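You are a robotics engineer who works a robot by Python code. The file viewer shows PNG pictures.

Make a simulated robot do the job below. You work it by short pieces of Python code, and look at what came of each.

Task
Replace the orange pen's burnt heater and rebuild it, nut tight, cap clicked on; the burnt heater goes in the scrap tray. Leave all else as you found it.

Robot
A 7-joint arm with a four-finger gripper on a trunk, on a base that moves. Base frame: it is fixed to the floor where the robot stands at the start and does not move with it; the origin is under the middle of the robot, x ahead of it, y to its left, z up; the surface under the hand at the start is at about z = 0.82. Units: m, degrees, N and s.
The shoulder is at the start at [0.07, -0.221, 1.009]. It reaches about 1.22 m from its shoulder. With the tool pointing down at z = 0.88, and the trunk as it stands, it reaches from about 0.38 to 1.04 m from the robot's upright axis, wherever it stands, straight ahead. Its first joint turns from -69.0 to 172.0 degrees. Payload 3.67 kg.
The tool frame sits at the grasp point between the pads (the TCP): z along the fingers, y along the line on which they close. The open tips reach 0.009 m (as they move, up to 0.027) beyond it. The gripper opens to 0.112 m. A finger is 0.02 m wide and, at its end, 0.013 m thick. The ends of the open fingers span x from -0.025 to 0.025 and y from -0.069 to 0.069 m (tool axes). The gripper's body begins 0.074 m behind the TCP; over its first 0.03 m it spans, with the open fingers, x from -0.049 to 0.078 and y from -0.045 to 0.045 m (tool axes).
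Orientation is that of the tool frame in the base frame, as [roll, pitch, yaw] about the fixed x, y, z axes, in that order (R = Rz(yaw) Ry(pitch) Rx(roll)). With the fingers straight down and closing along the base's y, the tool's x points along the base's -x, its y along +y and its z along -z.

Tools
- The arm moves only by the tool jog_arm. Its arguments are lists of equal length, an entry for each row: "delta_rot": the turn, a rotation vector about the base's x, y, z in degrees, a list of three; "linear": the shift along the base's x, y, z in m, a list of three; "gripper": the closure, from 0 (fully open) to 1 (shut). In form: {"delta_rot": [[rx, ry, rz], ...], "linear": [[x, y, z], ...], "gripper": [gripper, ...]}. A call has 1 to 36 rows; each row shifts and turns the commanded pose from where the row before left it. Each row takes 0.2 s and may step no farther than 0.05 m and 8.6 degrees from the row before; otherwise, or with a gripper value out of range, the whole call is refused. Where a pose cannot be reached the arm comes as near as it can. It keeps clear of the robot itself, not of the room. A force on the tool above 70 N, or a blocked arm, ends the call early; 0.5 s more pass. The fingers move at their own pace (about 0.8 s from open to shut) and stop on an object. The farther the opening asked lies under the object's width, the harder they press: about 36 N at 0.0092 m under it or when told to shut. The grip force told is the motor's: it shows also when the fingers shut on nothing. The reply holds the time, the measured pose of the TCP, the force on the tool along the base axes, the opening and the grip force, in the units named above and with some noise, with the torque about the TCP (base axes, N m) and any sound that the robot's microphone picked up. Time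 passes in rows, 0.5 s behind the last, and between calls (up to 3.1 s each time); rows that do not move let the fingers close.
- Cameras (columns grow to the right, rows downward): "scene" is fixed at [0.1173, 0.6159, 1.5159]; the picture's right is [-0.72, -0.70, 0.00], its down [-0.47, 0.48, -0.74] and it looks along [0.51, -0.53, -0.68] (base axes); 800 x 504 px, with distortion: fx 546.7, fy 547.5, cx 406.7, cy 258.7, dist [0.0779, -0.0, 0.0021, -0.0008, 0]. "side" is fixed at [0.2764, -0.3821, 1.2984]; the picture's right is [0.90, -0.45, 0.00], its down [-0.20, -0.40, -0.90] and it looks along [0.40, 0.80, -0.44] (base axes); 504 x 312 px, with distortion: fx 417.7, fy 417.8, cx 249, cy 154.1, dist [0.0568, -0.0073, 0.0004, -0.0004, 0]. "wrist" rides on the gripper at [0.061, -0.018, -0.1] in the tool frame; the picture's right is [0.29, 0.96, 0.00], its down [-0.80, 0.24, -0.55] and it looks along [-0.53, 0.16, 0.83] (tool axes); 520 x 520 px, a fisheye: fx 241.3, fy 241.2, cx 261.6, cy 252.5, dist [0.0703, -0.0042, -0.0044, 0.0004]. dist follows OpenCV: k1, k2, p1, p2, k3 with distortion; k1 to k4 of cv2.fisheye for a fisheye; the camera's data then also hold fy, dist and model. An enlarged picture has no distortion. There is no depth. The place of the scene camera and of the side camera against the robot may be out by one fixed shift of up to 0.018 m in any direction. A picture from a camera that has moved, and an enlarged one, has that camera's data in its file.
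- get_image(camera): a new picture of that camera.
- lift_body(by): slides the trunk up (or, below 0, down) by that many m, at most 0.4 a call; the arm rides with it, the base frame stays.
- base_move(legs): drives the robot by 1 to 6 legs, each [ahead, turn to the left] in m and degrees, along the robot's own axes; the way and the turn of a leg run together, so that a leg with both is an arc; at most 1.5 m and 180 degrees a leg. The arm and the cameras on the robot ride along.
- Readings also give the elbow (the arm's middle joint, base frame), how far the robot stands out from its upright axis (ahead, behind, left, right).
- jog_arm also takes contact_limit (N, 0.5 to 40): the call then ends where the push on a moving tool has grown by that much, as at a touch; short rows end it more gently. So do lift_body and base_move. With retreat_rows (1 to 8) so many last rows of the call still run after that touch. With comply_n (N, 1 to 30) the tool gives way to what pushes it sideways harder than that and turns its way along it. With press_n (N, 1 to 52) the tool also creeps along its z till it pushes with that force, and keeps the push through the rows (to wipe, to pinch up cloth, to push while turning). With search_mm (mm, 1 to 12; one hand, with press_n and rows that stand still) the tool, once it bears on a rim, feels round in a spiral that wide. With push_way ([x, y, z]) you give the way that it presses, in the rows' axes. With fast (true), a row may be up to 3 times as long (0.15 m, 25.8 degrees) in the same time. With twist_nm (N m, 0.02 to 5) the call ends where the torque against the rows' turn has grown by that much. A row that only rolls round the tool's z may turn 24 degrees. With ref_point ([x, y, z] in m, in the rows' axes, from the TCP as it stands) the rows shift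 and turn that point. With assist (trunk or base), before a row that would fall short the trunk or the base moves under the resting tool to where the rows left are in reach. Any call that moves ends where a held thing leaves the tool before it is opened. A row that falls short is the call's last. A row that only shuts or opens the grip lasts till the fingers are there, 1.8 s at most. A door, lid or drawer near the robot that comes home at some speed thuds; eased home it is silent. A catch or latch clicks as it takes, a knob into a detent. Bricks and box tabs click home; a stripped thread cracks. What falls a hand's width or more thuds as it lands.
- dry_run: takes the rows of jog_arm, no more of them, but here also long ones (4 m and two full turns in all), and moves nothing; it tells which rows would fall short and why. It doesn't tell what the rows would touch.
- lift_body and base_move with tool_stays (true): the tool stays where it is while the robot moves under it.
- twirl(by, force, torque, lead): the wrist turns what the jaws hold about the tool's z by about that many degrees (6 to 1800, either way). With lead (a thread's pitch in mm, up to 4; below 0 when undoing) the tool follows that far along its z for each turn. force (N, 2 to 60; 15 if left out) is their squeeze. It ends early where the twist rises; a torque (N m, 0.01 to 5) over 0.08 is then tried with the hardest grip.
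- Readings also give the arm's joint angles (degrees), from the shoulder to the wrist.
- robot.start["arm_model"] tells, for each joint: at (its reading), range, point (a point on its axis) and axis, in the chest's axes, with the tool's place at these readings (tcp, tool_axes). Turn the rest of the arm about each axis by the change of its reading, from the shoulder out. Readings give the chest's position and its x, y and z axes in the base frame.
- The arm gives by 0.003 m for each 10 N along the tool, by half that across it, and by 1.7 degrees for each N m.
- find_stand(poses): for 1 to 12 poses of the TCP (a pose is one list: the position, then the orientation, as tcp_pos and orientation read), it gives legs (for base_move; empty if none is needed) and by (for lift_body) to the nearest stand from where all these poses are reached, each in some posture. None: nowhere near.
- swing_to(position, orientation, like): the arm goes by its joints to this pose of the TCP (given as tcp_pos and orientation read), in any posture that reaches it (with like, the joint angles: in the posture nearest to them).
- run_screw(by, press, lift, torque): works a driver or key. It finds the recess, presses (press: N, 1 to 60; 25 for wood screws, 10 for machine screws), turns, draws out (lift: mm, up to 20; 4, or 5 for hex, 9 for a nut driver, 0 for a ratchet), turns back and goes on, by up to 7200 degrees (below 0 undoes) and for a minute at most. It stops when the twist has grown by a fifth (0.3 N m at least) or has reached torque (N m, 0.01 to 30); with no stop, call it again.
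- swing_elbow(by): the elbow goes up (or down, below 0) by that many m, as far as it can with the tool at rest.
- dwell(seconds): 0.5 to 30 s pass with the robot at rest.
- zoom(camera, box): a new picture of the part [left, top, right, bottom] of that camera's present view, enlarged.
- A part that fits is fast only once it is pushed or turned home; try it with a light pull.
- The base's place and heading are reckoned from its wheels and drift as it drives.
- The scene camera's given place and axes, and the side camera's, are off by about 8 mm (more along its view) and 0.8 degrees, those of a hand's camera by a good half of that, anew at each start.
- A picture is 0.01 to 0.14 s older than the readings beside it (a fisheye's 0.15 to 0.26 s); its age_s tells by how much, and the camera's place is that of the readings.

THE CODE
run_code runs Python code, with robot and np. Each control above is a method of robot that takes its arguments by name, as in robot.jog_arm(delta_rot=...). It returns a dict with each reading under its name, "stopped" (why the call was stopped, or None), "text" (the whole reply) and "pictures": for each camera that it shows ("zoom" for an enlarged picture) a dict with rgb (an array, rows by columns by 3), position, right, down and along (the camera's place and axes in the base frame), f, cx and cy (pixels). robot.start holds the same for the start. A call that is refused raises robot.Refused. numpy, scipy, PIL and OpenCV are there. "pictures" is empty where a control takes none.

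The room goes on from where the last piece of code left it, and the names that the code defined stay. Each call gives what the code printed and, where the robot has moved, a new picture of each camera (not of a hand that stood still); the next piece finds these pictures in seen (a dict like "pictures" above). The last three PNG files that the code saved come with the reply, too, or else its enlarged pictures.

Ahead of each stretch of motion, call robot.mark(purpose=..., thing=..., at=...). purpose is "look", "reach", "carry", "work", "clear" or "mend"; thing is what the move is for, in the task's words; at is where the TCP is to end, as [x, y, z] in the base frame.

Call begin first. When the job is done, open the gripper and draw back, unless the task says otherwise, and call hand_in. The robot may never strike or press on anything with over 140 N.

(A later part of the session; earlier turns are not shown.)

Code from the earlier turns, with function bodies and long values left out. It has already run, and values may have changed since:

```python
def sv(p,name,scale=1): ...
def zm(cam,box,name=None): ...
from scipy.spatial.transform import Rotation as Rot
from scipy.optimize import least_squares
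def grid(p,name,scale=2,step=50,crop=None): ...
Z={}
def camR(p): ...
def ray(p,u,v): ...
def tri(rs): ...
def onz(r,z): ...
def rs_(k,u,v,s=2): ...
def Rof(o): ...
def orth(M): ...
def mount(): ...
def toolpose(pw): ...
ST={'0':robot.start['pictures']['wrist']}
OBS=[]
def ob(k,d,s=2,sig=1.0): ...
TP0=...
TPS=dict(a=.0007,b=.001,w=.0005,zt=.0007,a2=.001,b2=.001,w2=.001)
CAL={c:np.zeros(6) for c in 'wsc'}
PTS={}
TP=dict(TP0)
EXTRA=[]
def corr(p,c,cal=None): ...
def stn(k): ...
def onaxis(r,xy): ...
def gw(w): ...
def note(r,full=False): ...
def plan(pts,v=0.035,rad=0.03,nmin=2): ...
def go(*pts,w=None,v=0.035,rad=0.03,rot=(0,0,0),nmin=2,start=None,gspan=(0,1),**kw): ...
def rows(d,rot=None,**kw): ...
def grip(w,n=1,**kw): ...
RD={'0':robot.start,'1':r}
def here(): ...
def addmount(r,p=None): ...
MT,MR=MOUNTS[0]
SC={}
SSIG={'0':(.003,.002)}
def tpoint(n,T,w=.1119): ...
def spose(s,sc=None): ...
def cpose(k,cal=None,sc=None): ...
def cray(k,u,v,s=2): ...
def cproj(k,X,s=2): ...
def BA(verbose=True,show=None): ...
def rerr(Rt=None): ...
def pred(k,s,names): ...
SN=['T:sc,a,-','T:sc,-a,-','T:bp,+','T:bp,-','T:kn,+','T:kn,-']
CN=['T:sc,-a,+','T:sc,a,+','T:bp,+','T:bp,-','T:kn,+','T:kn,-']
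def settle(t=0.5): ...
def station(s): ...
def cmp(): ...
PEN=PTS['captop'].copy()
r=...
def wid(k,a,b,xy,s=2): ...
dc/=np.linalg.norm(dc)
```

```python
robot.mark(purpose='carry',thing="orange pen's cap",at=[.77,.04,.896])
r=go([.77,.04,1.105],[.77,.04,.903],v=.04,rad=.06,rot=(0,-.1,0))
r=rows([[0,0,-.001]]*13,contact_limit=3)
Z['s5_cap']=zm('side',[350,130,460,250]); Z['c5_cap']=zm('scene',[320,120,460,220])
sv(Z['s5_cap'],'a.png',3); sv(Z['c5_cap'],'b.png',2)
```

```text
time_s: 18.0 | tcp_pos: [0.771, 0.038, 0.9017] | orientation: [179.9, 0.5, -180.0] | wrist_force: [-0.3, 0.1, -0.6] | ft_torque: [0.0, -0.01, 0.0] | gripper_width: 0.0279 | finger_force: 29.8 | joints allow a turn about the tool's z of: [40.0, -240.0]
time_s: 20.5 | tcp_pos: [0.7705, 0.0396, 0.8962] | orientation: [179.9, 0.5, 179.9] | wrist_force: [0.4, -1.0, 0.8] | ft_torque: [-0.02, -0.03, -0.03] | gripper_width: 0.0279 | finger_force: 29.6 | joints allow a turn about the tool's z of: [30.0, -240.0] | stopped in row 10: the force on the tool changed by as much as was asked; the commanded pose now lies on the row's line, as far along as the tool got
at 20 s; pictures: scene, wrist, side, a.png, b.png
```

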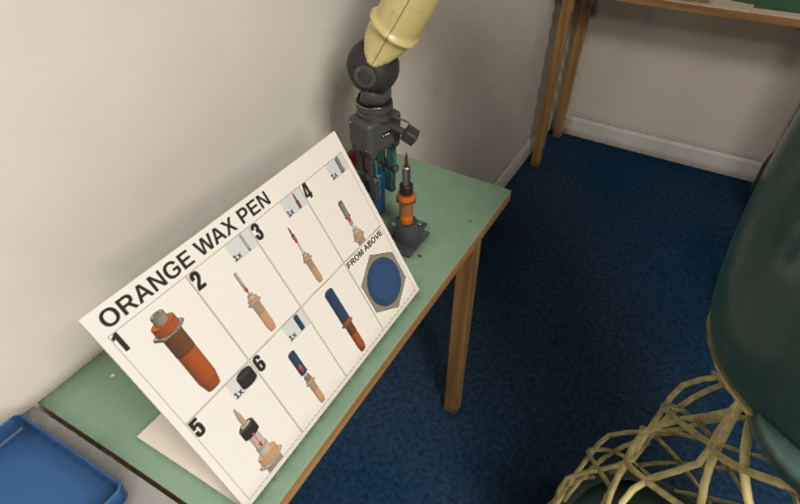

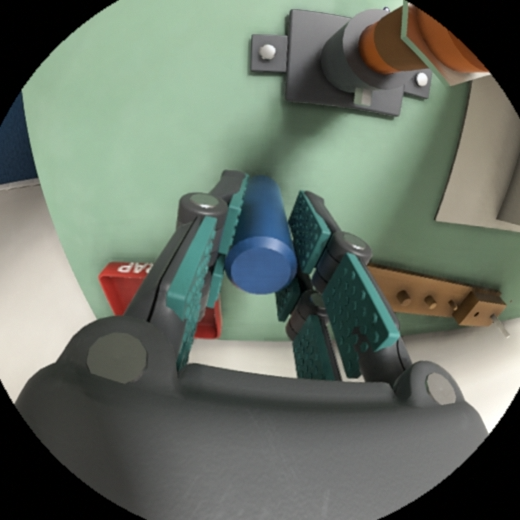

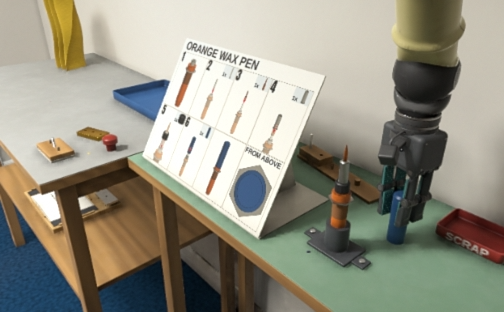

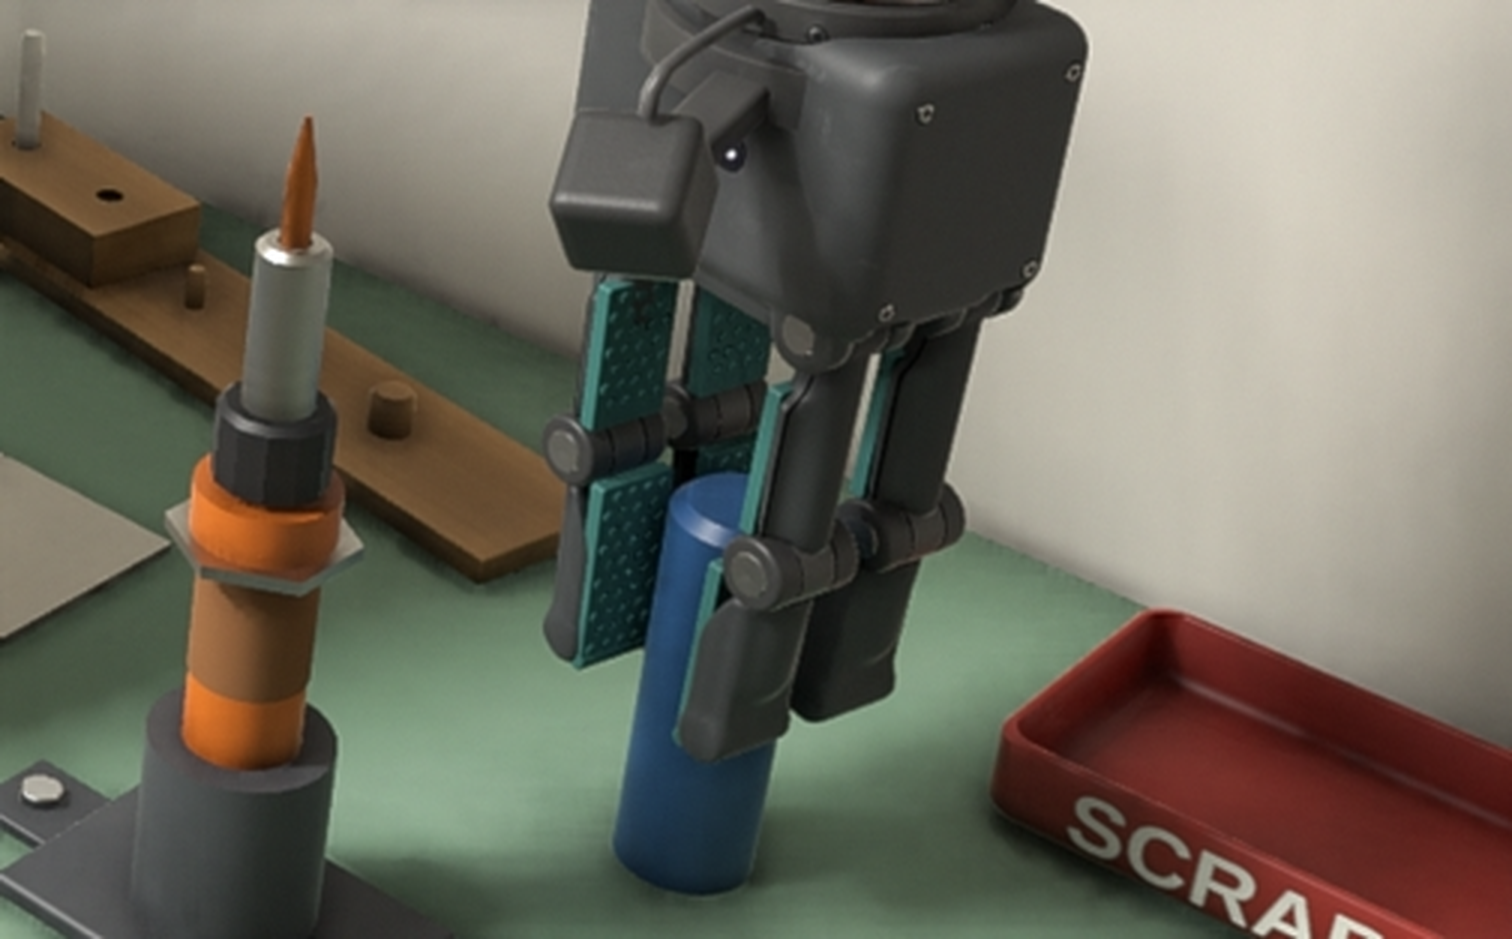

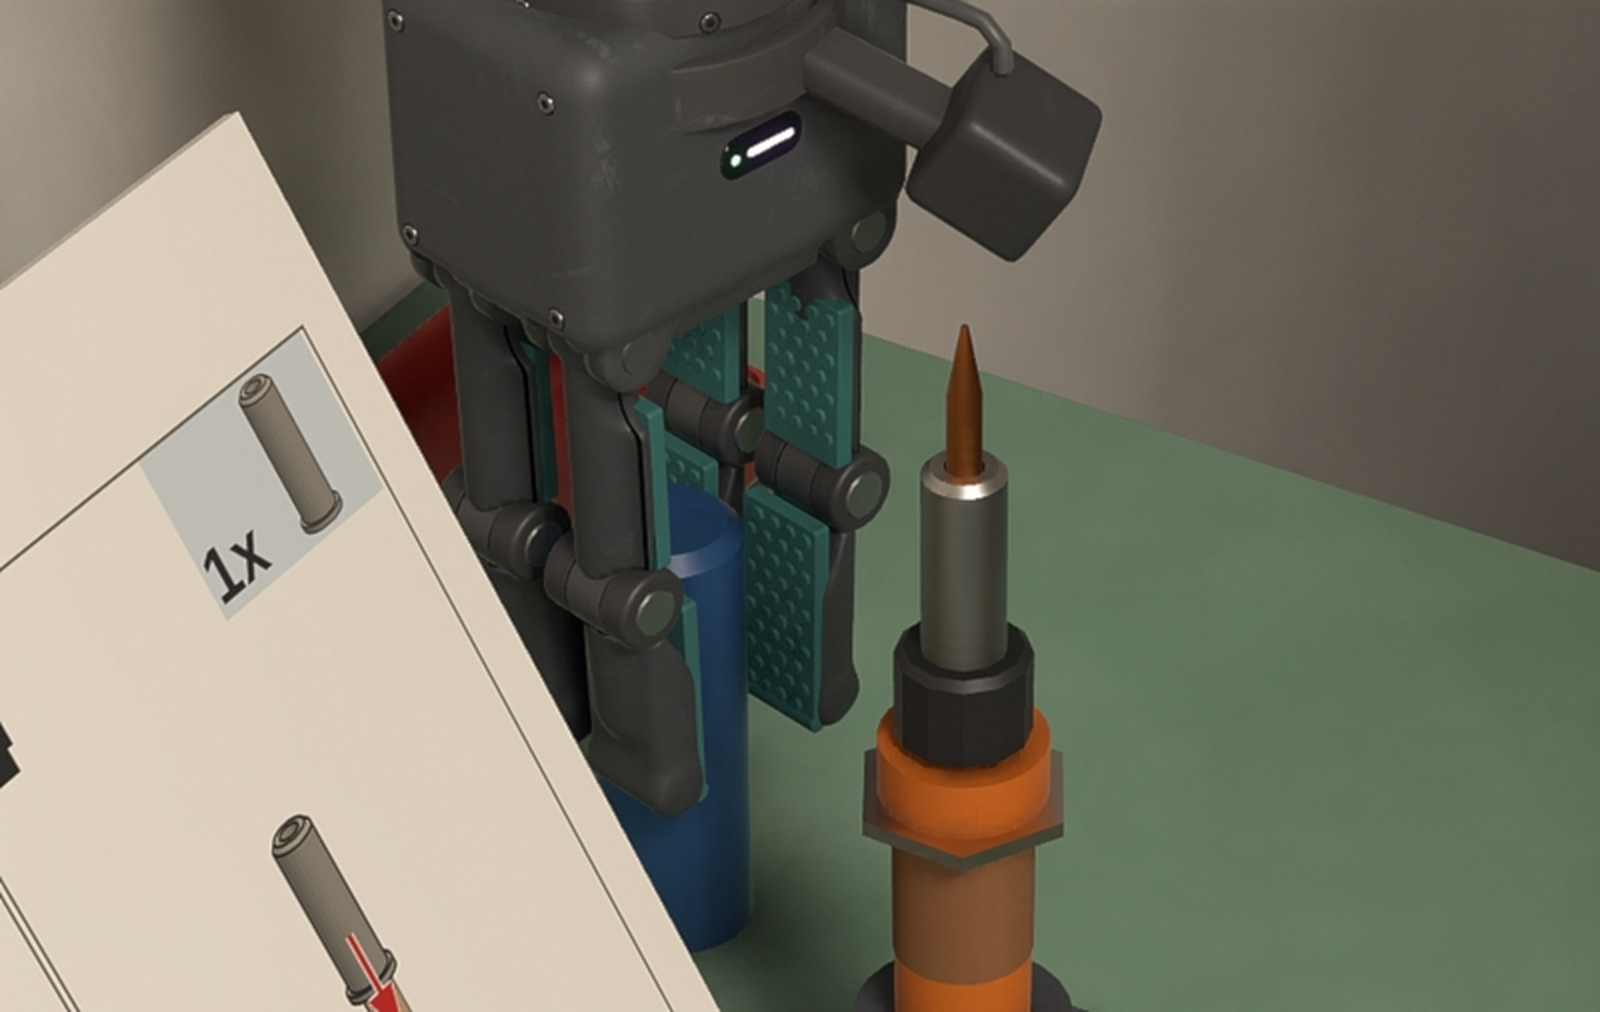

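```python
station('5'); print(RD['5']['text'])
ob('s5_cap',{'T:sc,a,-':(885,313),'T:sc,-a,-':(1030,269),'T:sc2,a,-':(925,113),'T:sc2,-a,-':(1073,72),'T:bp,-':(797,338)},s=3,sig=.6)
ob('c5_cap',{'T:sc,-a,+':(409,234),'T:sc,a,+':(556,318),'T:sc2,a,+':(545,102),'T:sc2,-a,+':(395,20),'T:bp,-':(868,233)},sig=.6)
Z['w5_rack']=zm('wrist',[385,265,475,345]); Z['w5_heat']=zm('wrist',[450,280,520,345]); Z['w5_base']=zm('wrist',[240,10,440,130])
Z['c5_arm']=zm('scene',[290,0,480,120]); Z['s5_arm']=zm('side',[310,0,504,120])
sv(Z['w5_rack'],'a.png',2); sv(Z['w5_heat'],'b.png',2); sv(Z['c5_arm'],'c.png',2)
pred('w5_rack',2,['peg1','peg3','blkT','blkB'])
```

```text
time_s: 20.5
tcp_pos: [0.7705, 0.0396, 0.8962]
orientation: [179.9, 0.5, 179.9]
wrist_force: [0.4, -1.0, 0.8]
ft_torque: [-0.02, -0.03, -0.03]
gripper_width: 0.0279
finger_force: 29.6
joint angles: [120.0, -14.2, 14.1, 88.7, -10.6, -30.5, 28.3]
elbow: [0.5216, -0.0868, 1.5095]
joints allow a turn about the tool's z of: [30.0, -240.0]
trunk travel left (down, up): [-0.738, 0.102]
robot x, y, heading: [0.001, 0.0032, 0.2]
stands out: [0.839, 0.28, 0.3, 0.303]
chest position: [-0.0001, -0.0001, 1.2896]
chest axes: [[1.0, 0.0, -0.0001], [0.0, 1.0, 0.0001], [0.0001, -0.0001, 1.0]]
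stopped in row 10: the force on the tool changed by as much as was asked; the commanded pose now lies on the row's line, as far along as the tool got
w5_rack {'peg1': [171.1, 421.8], 'peg3': [680.8, 507.9], 'blkT': [971.2, 467.5], 'blkB': [849.6, 378.6]}
at 20 s; pictures: a.png, b.png, c.png
```

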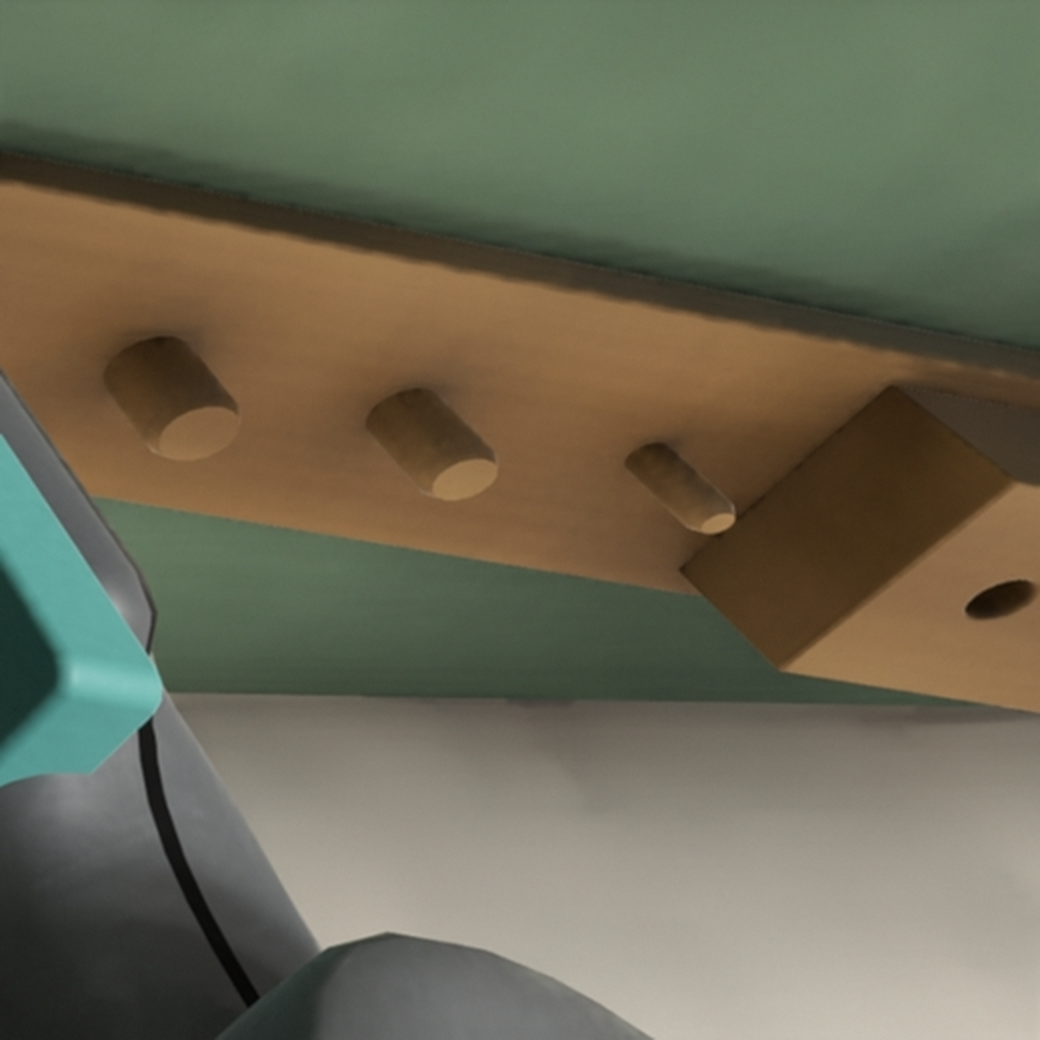

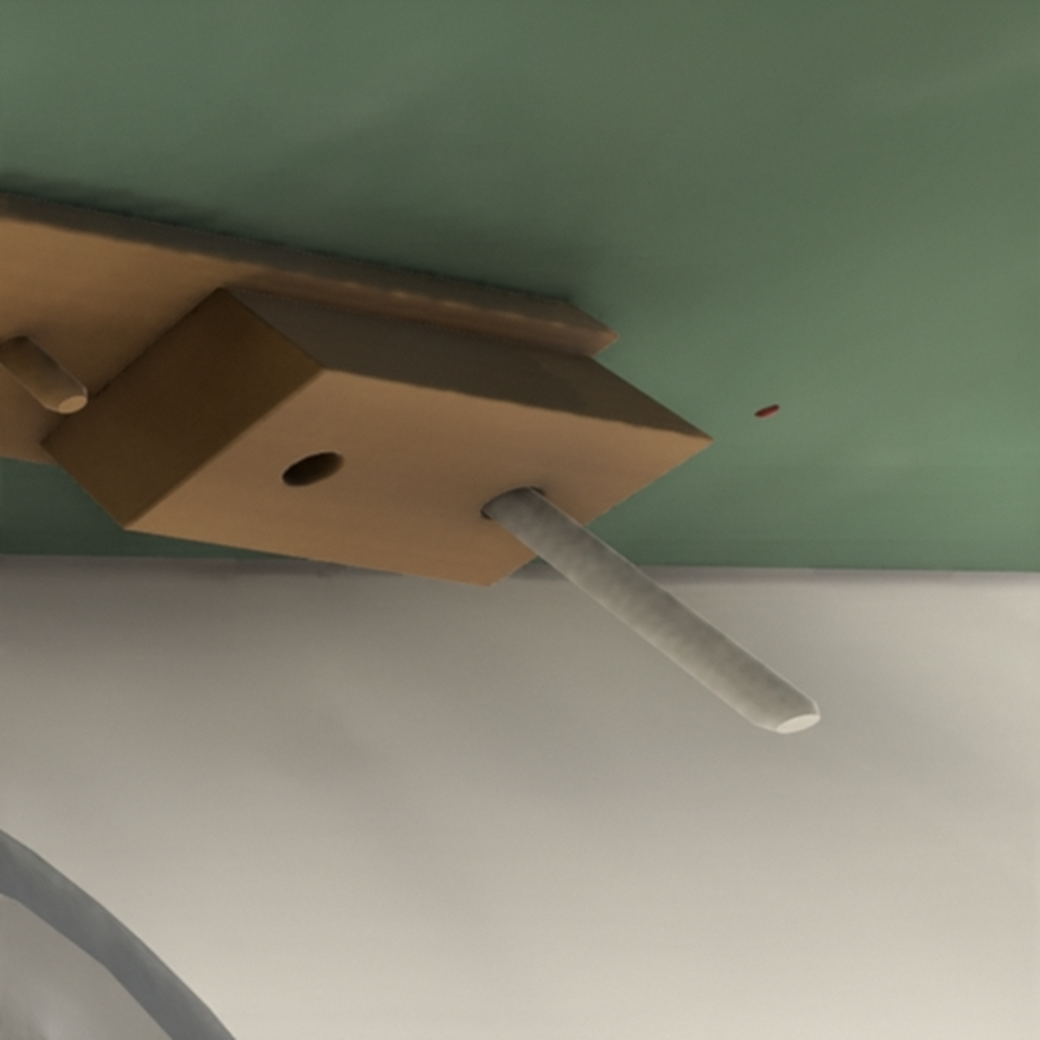

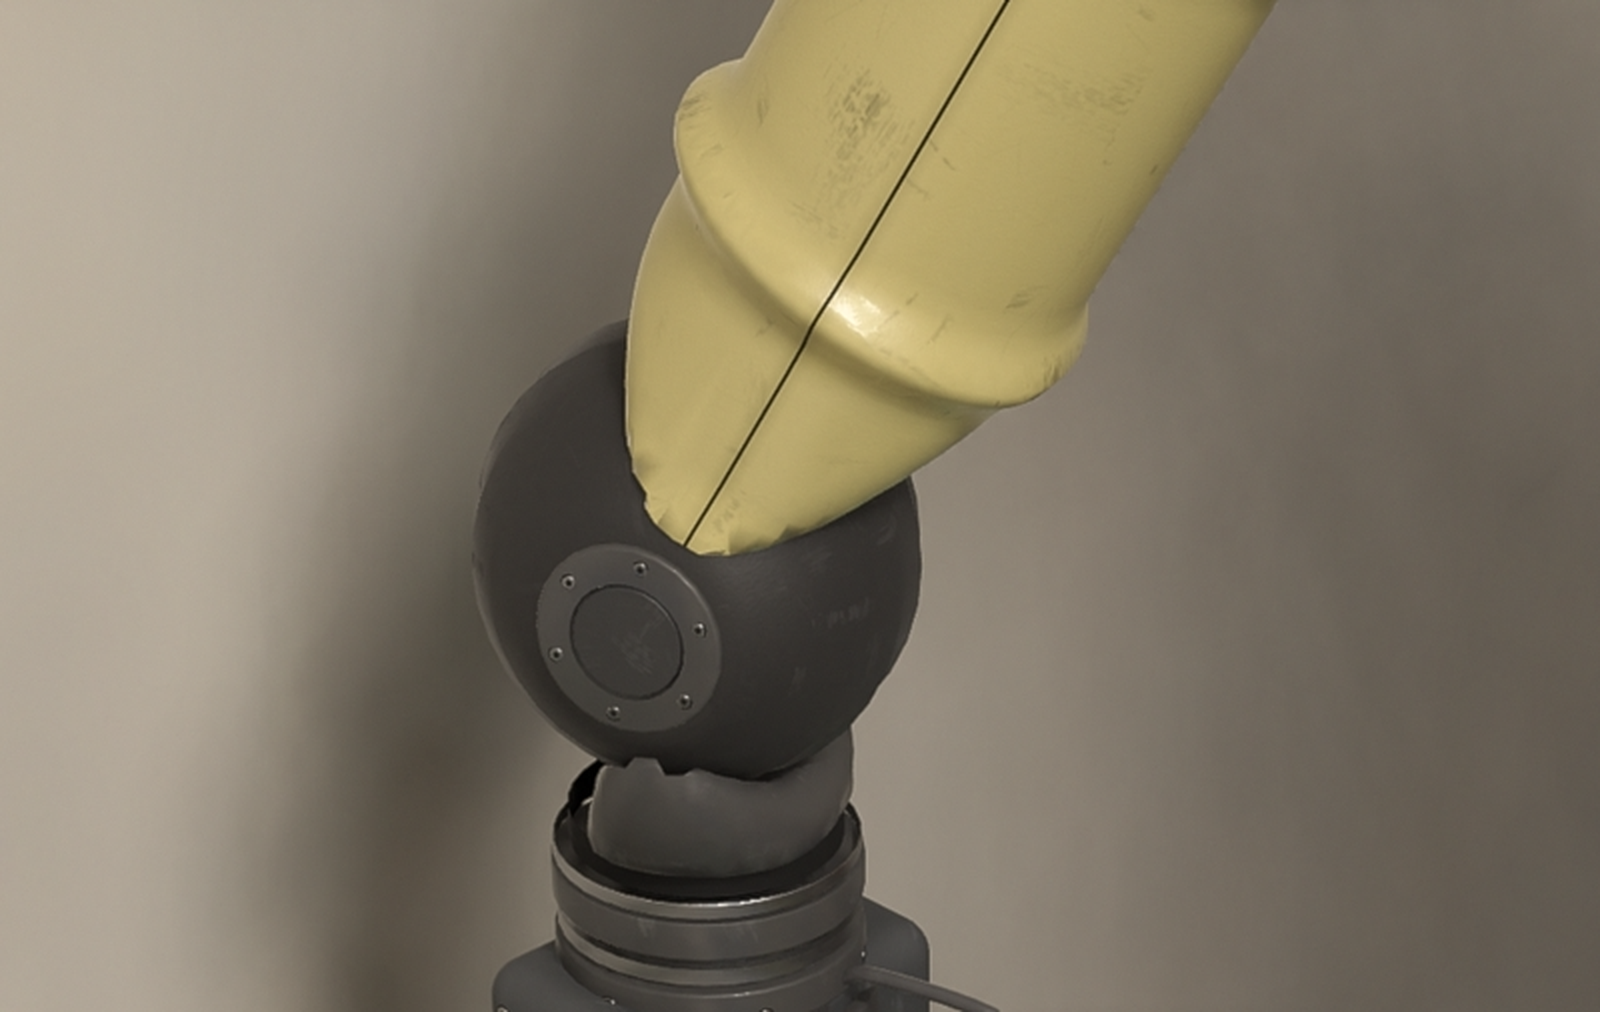

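```python
ob('w5_rack',{'peg1':(197,432),'peg2':(464,479),'peg3':(717,523),'blkT':(1016,481),'blkB':(891,386),'blkTF':(781,669),'hole':(1000,599)})
ob('w5_heat',{'blkTL':(713,438),'blkTFL':(489,586),'heatTop':(797,723),'hole2':(513,503),'rackNL':(619,337)})
ob('w0_rack',{'peg2':(578,511)})
ob('s0_top',{'blkTF':(362,314),'hole':(222,299),'heatTop':(104,50),'hole2':(94,222),'blkTFL':(121,168)})
ob('s4_pen',{'blkTL':(310,273),'rackNL':(286,344)},s=3)
sv(Z['w5_base'],'a.png',2); pred('w5_base',2,['boltR','boltL','hexBR','hexFR','purple'])
Z['w5_foot']=zm('wrist',[400,170,500,270]); sv(Z['w5_foot'],'b.png',2); pred('w5_foot',2,['foot'])
W=here()[0]+[0,0,.2215]
print('ball',wid('c5_arm',(472,560),(921,560),W),'ring',np.linalg.norm(np.subtract((678,110),(1085,360)))/2/Z['c5_arm']['f']*((W+[-.04,-.02,.06]-cpose('c5_arm')[0])@cpose('c5_arm')[1][:,2]))
```

```text
w5_base {'boltR': [69.9, 525.1], 'boltL': [461.9, 546.0], 'hexBR': [445.3, 405.4], 'hexFR': [563.2, 20.7], 'purple': [415.1, 288.0]}
w5_foot {'foot': [244.4, 580.8]}
ball 87.25 ring 0.08766808192189524
at 20 s; pictures: a.png, b.png
```

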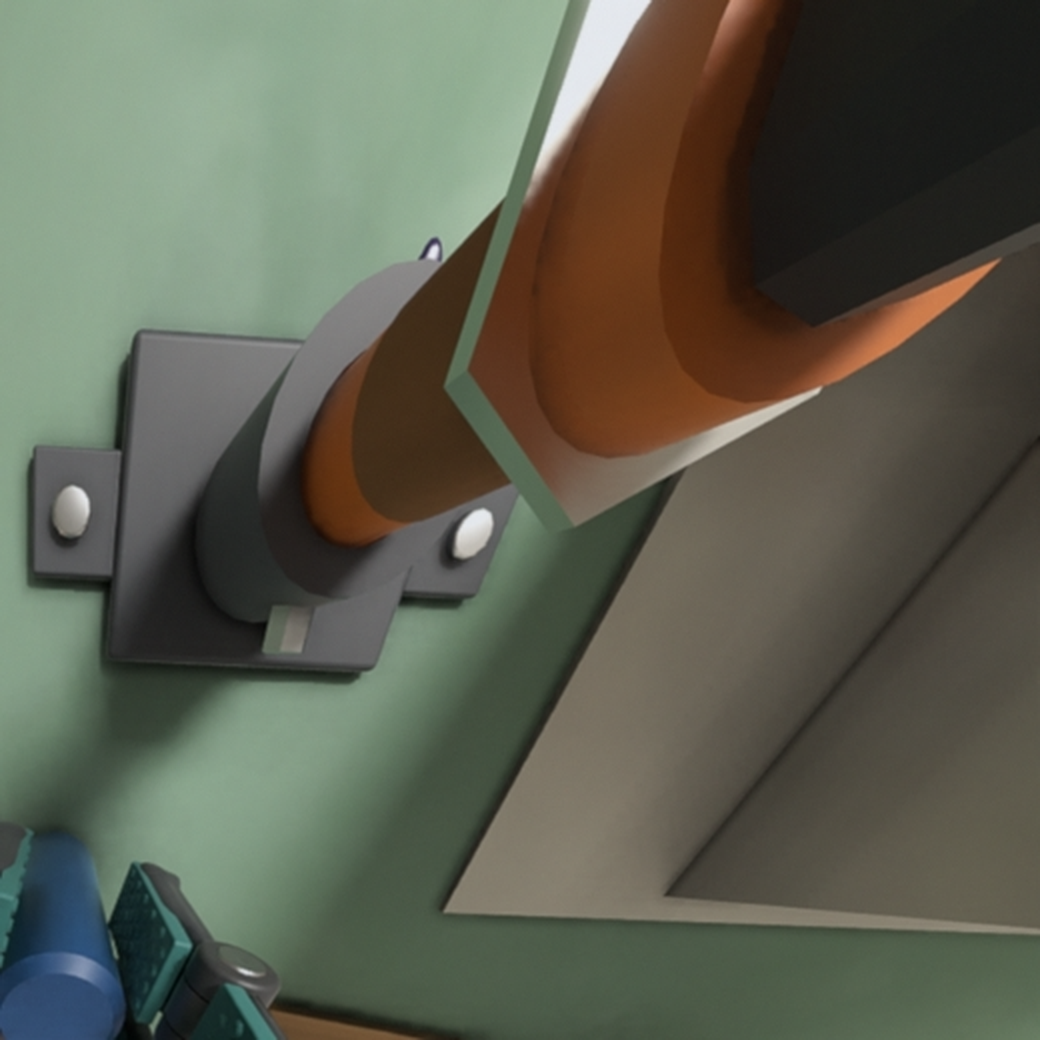

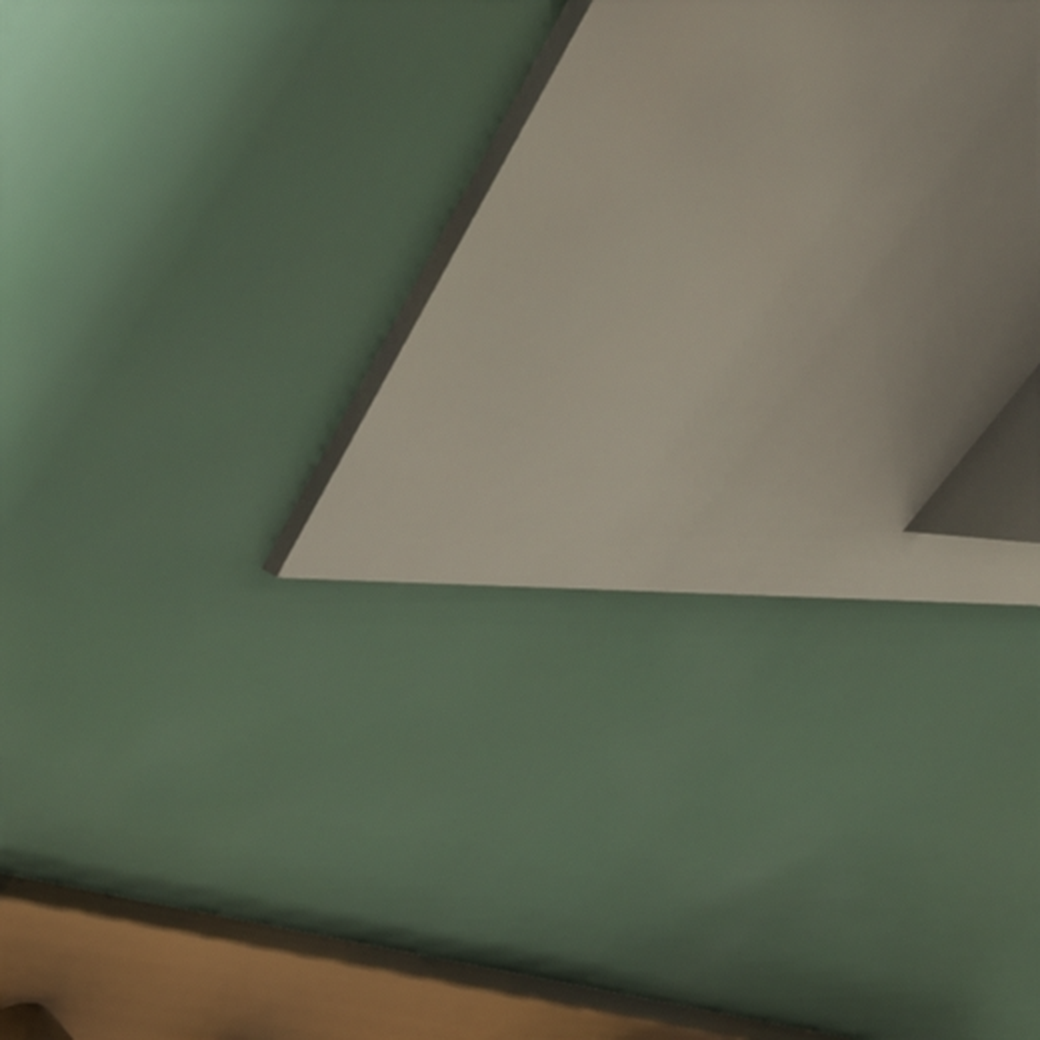

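```python
ob('w5_base',{'boltR':(71,511),'boltL':(473,533),'hexBR':(467,371)}); ob('w5_foot',{'foot':(277,577)})
for c in 'wsc': CAL[c]=np.r_[CAL[c][:6],0,0,0]
def cpose(k,cal=None,sc=None):
    x=(cal or CAL)[k[0]]
    if k[0]=='w': t,Rt=spose(stn(k),sc); o,R=t+Rt@MT,Rt@MR
    else: o,R=np.array(Z[k]['position']),orth(camR(Z[k]))
    return o+R@x[3:6],R@Rot.from_rotvec(x[:3]).as_matrix()
def intr(k,cal=None):
    p=Z[k]; x=(cal or CAL)[k[0]]; return p['f']*(1+x[6]),p['cx']+p['f']*x[7],p['cy']+p['f']*x[8]
def cray(k,u,v,s=2):
    f,cx,cy=intr(k); o,R=cpose(k); d=R@np.array([(u/s-0.5-cx)/f,(v/s-0.5-cy)/f,1]); return o,d/np.linalg.norm(d)
def cproj(k,X,s=2):
    f,cx,cy=intr(k); o,R=cpose(k); q=(np.asarray(X)-o)@R
    return (np.stack([f*q[...,0]/q[...,2]+cx,f*q[...,1]/q[...,2]+cy],-1)+0.5)*s
def BA(verbose=True,show=None):
    names=sorted({o[1] for o in OBS if not o[1].startswith('T:')})
    names=[n for n in names if len({(o[0][0],stn(o[0]) if o[0][0]=='w' else '') for o in OBS if o[1]==n})>1]
    for n in names:
        if n not in PTS: PTS[n]=tri([cray(o[0],o[2]+.5,o[3]+.5,1) for o in OBS if o[1]==n])[0]
    obs=[o for o in OBS if o[1] in names or o[1].startswith('T:')]
    ss=sorted({stn(o[0]) for o in obs if o[0][0]=='w' or o[1][:2]=='T:'},key=int); tk=list(TP0); i1=27+len(tk); i2=i1+6*len(ss)
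    def unpack(x): return {c:x[9*i:9*i+9] for i,c in enumerate('wsc')},dict(zip(tk,x[27:i1])),dict(zip(ss,x[i1:i2].reshape(-1,6))),dict(zip(names,x[i2:].reshape(-1,3)))
    def res(x):
        cal,T,sc,P=unpack(x); out=[]; cache={}; tps={s:spose(s,sc) for s in ss}
        for k,n,u,v,sg in obs:
            kk=k[0]+(stn(k) if k[0]=='w' else '')
            if kk not in cache: cache[kk]=cpose(k,cal,sc)
            o,R=cache[kk]; f,cx,cy=intr(k,cal)
            if n.startswith('T:'): t,Rt=tps[stn(k)]; X=t+Rt@tpoint(n,T,RD[stn(k)]['gripper_width'])
            else: X=P[n]
            q=(X-o)@R; out+=[(f*q[0]/q[2]+cx-u)/sg,(f*q[1]/q[2]+cy-v)/sg]
        for c,(sr,st) in dict(w=(.02,.01),s=(.03,.03),c=(.03,.03)).items(): out+=list(cal[c][:3]/sr)+list(cal[c][3:6]/st)+list(cal[c][6:]/[.02,.005,.005])
        for s in ss: a,b=SSIG.get(s,(.002,.0005)); out+=list(sc[s][:3]/a)+list(sc[s][3:]/b)
        for k in tk: out.append((T[k]-TP0[k])/TPS.get(k,.02))
        for f in EXTRA: out+=list(f(P))
        return np.array(out)
    x0=np.concatenate([CAL['w'],CAL['s'],CAL['c'],[TP[k] for k in tk]]+[SC.get(s,np.zeros(6)) for s in ss]+[PTS[n] for n in names])
    s=least_squares(res,x0,loss='soft_l1',f_scale=1.5,x_scale=0.001,max_nfev=20)
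    cal,T,sc,P=unpack(s.x); CAL.update(cal);TP.update(T);PTS.update(P);SC.update(sc)
    sd=np.sqrt(np.diag(np.linalg.inv(s.jac.T@s.jac))); cs,Ts,scs,Ps=unpack(sd)
    r=res(s.x)
    if verbose:
        for c in 'wsc': print(c,np.degrees(cal[c][:3]).round(2),(cal[c][3:]*1000).round(1),'sd',np.degrees(cs[c][:3]).round(2),(cs[c][3:]*1000).round(1))
        print({k:round(float(v)*1000,1) for k,v in T.items()})
        cmp()
        for n in (show or names): print(n,P[n],(Ps[n]*1000).round(1))
        print('rms',np.sqrt(np.mean(r[:2*len(obs)]**2)),[(o[0],o[1],r[2*i:2*i+2].round(1).tolist()) for i,o in enumerate(obs) if np.abs(r[2*i:2*i+2]).max()>2])
OBS[:]=[o for o in OBS if not(o[1].startswith('T:kn') and stn(o[0])=='2')]
EXTRA.append(lambda P:[(P[n][2]-P['blkT'][2])/.0002 for n in ('blkTF','blkTL','blkTFL','hole','hole2')]+[(P['peg2'][2]-P['peg1'][2])/.0005,(P['peg3'][2]-P['peg1'][2])/.0005])
BA()
```

```text
w [0.49 0.24 0.48] [-0.9 -0.9  7.   3.5  0.2  2.8] sd [0.17 0.13 0.06] [0.2 0.4 0.7 2.8 2.6 3.1]
s [-0.57 -0.07  0.43] [ 2.6  8.  14.6  0.7 -0.3  0.8] sd [0.24 0.25 0.1 ] [1.7 1.5 3.8 5.7 4.  4. ]
c [-0.94 -0.06 -0.36] [-6.7  7.4  3.7  1.9 -0.1  0. ] sd [0.24 0.25 0.1 ] [2.  2.3 6.7 6.8 3.9 4.4]
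{'a': 24.9, 'b': 5.2, 'w': 57.1, 'zt': 9.1, 'a2': 24.8, 'b2': 5.5, 'w2': 58.5, 'zp': -35.4, 'xk': 26.4, 'yk': 69.3, 'zk': -39.7, 'xb': 26.3, 'yb': 28.1, 'zb': -77.2, 'xs': 19.1, 'ys': 40.8, 'zs': -86.7, 'zs2': -128.8, 'zl': 8.8}
0 vision-reading [0.2 0.2 0.1] [-0.02  0.05 -0.02]  vision-cam [0.2 0.2 0.1] [-0.02  0.05 -0.02]
1 vision-reading [-0.6  0.2  0.6] [-0.09  0.03 -0.14]  vision-cam [ 1.4 -0.7  0.4] [-0.02  0.16  0.02]
2 vision-reading [-0.5 -0.6 -0.1] [ 0.   -0.13  0.07]  vision-cam [ 1.5 -0.3  0.2] [ 0.   -0.03  0.01]
5 vision-reading [ 1.2  0.2 -1.4] [-0.09  0.11  0.09]  vision-cam [-0.   0.4  0.2] [-0.08  0.2   0.  ]
blkB [0.7989 0.306  0.8264] [1.2 1.6 1.6]
blkT [0.7979 0.3044 0.8447] [1.2 1.6 1.5]
blkTF [0.8371 0.3067 0.8447] [1.4 1.7 1.6]
blkTFL [0.8325 0.3815 0.8448] [1.5 2.1 1.6]
blkTL [0.7931 0.3788 0.8447] [1.3 2.1 1.6]
boltL [0.6529 0.1172 0.825 ] [0.7 0.7 1.3]
boltR [0.6787 0.0163 0.825 ] [0.7 0.6 1.3]
captop [0.6656 0.0668 1.0227] [0.6 0.5 1. ]
foot [0.7439 0.1915 0.821 ] [0.9 1.1 1.6]
heatTop [0.8144 0.3641 0.8816] [1.4 2.2 1.5]
hexBR [0.6795 0.0525 0.9201] [0.7 0.6 1.1]
hexF [0.6463 0.0618 0.9192] [0.7 0.6 1.2]
hexFL [0.652  0.0813 0.9189] [0.7 0.6 1.2]
hexFR [0.6601 0.0475 0.9193] [0.7 0.6 1.2]
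hole [0.8167 0.3235 0.8447] [1.3 1.8 1.6]
hole2 [0.8141 0.3634 0.8447] [1.4 2.  1.6]
peg1 [0.8242 0.2039 0.8385] [1.2 1.2 1.6]
peg2 [0.8216 0.2436 0.8388] [1.3 1.4 1.6]
peg3 [0.8193 0.2838 0.8386] [1.3 1.6 1.6]
point [0.666  0.067  1.0127] [0.7 0.6 1. ]
purple [0.6189 0.079  0.8183] [0.8 0.7 1.3]
rackFR [0.8524 0.1465 0.8258] [1.4 1.  1.6]
rackNL [0.7887 0.3818 0.8261] [1.4 2.9 1.9]
rackNR [0.8031 0.1429 0.826 ] [1.2 1.  1.6]
red [ 0.617  -0.0644  0.8182] [0.9 1.  1.4]
shTL [0.6005 0.5911 1.0839] [2.1 2.6 2. ]
shTR [0.7031 0.1827 1.0843] [1.3 1.3 1.3]
sheetB [0.5574 0.1446 0.8225] [1.  1.  1.6]
slvtop [0.6659 0.0671 0.9854] [0.7 0.7 1. ]
tabFR [ 0.9891 -0.1088  0.8175] [2.1 1.3 1.6]
tabNR [ 0.6208 -0.2024  0.8175] [1.  1.5 1.6]
rms 0.526105441828694 []
at 20 s; pictures: none, as the robot has not moved
```

```python
t,R=spose('5')
for n,a,b in [('cable root',(648,116),(1004,68)),('outer corner',(556,198),(985,128)),('outer corner2',(676,205),(1098,115))]:
    X,e=tri([cray('s5_cap',*a,3),cray('c5_cap',*b)]); q=R.T@(X-t); print(n,q,np.hypot(*q[:2]),e)
o,d=cray('c5_cap',1102,115); print('silhouette dist',abs(np.cross(d[:2]/np.linalg.norm(d[:2]),(t-o)[:2])))
CAPPARK=here()[0].copy(); PEN=np.array([.666,.067,0])
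robot.mark(purpose='clear',thing="orange pen's cap",at=[.77,.04,1.05])
r=grip(.042)
robot.mark(purpose='reach',thing='nut',at=[.666,.067,.960])
r=go([.7705,.0396,1.065],[.666,.067,1.065],[.666,.067,.985],w=.036,v=.04,rad=.03,rot=(0,.3,0),gspan=(.5,.9))
```

```text
cable root [ 0.0669 -0.0204 -0.1304] 0.0699753051691563 [np.float64(0.1), np.float64(0.1)]
outer corner [ 0.074  -0.0125 -0.1179] 0.07507814084448211 [np.float64(6.7), np.float64(6.7)]
outer corner2 [ 0.0739 -0.0357 -0.1196] 0.08212685260376498 [np.float64(1.5), np.float64(1.5)]
silhouette dist 0.08033602437524207
time_s: 21.0 | tcp_pos: [0.771, 0.0408, 0.8959] | orientation: [179.9, 0.5, 179.9] | wrist_force: [-0.2, -0.9, -0.8] | mean force: [0.23, -0.16, 0.07] | ft_torque: [0.02, 0.02, 0.02] | gripper_width: 0.0415 | finger_force: 0.0 | joints allow a turn about the tool's z of: [30.0, -240.0]
time_s: 23.7 | tcp_pos: [0.6671, 0.0651, 0.9849] | orientation: [179.9, 0.2, 180.0] | wrist_force: [-1.0, 0.5, 0.0] | ft_torque: [0.0, 0.02, 0.02] | gripper_width: 0.0356 | finger_force: 0.0 | joints allow a turn about the tool's z of: [0.0, -250.0]
at 24 s; pictures: scene, wrist, side
```

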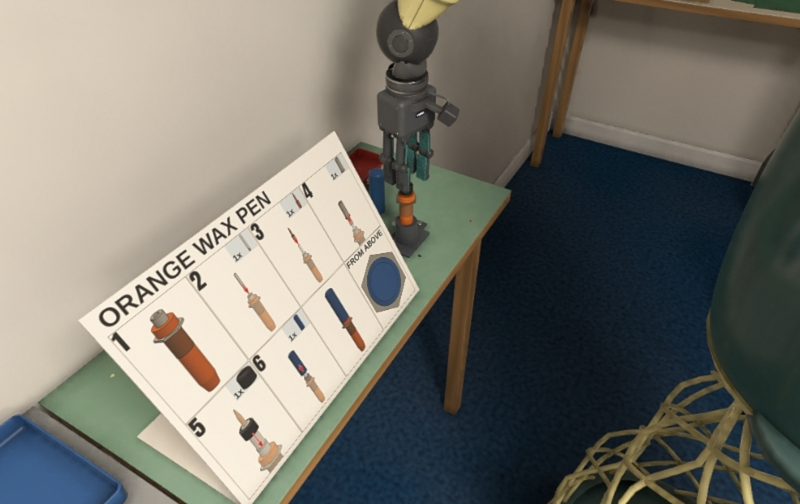

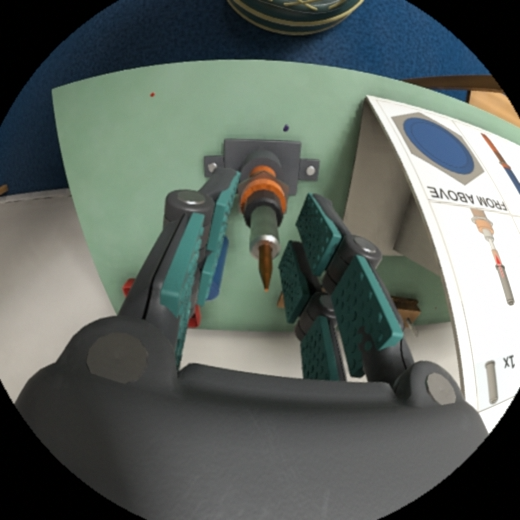

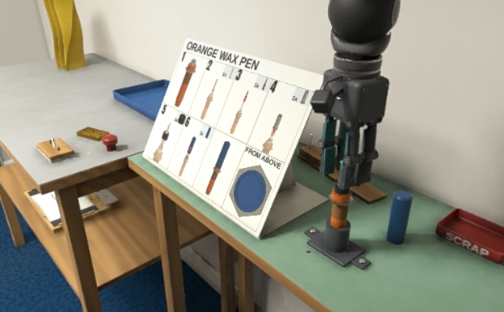

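```python
r=go([.6662,.0670,.9605],w=.032,v=.012,rot=rerr()*.7)
station('6'); a,Ra=toolpose(ST['6']); print(a,Ra[:,2])
Z['w6_pen']=zm('wrist',[165,130,365,330]); Z['s6_h']=zm('side',[290,95,410,215]); Z['c6_h']=zm('scene',[340,110,474,215])
sv(Z['w6_pen'],'a.png',2); sv(Z['s6_h'],'b.png',3); sv(Z['c6_h'],'c.png',2)
pred('w6_pen',2,['point','slvtop','boltL','hexF','hexFL']); pred('s6_h',3,SN[:4]); pred('c6_h',2,CN[:4])
```

```text
time_s: 24.9 | tcp_pos: [0.6647, 0.0689, 0.9606] | orientation: [179.9, 0.2, 180.0] | wrist_force: [0.7, -0.2, -0.1] | ft_torque: [0.03, 0.0, 0.01] | gripper_width: 0.0327 | finger_force: 0.1 | joints allow a turn about the tool's z of: [0.0, -250.0]
[0.6647 0.0672 0.9607] [ 0.0037  0.     -1.    ]
w6_pen {'point': [473.4, 1113.2], 'slvtop': [478.9, 812.4], 'boltL': [739.4, 287.8], 'hexF': [484.9, 319.0], 'hexFL': [620.1, 404.7]}
s6_h {'T:sc,a,-': [800.4, 321.7], 'T:sc,-a,-': [969.1, 280.4], 'T:bp,+': [531.8, 242.2], 'T:bp,-': [716.3, 352.0]}
c6_h {'T:sc,-a,+': [534.9, 282.1], 'T:sc,a,+': [698.9, 372.2], 'T:bp,+': [786.6, 410.3], 'T:bp,-': [1023.1, 280.4]}
at 25 s; pictures: scene, wrist, side, a.png, b.png, c.png
```

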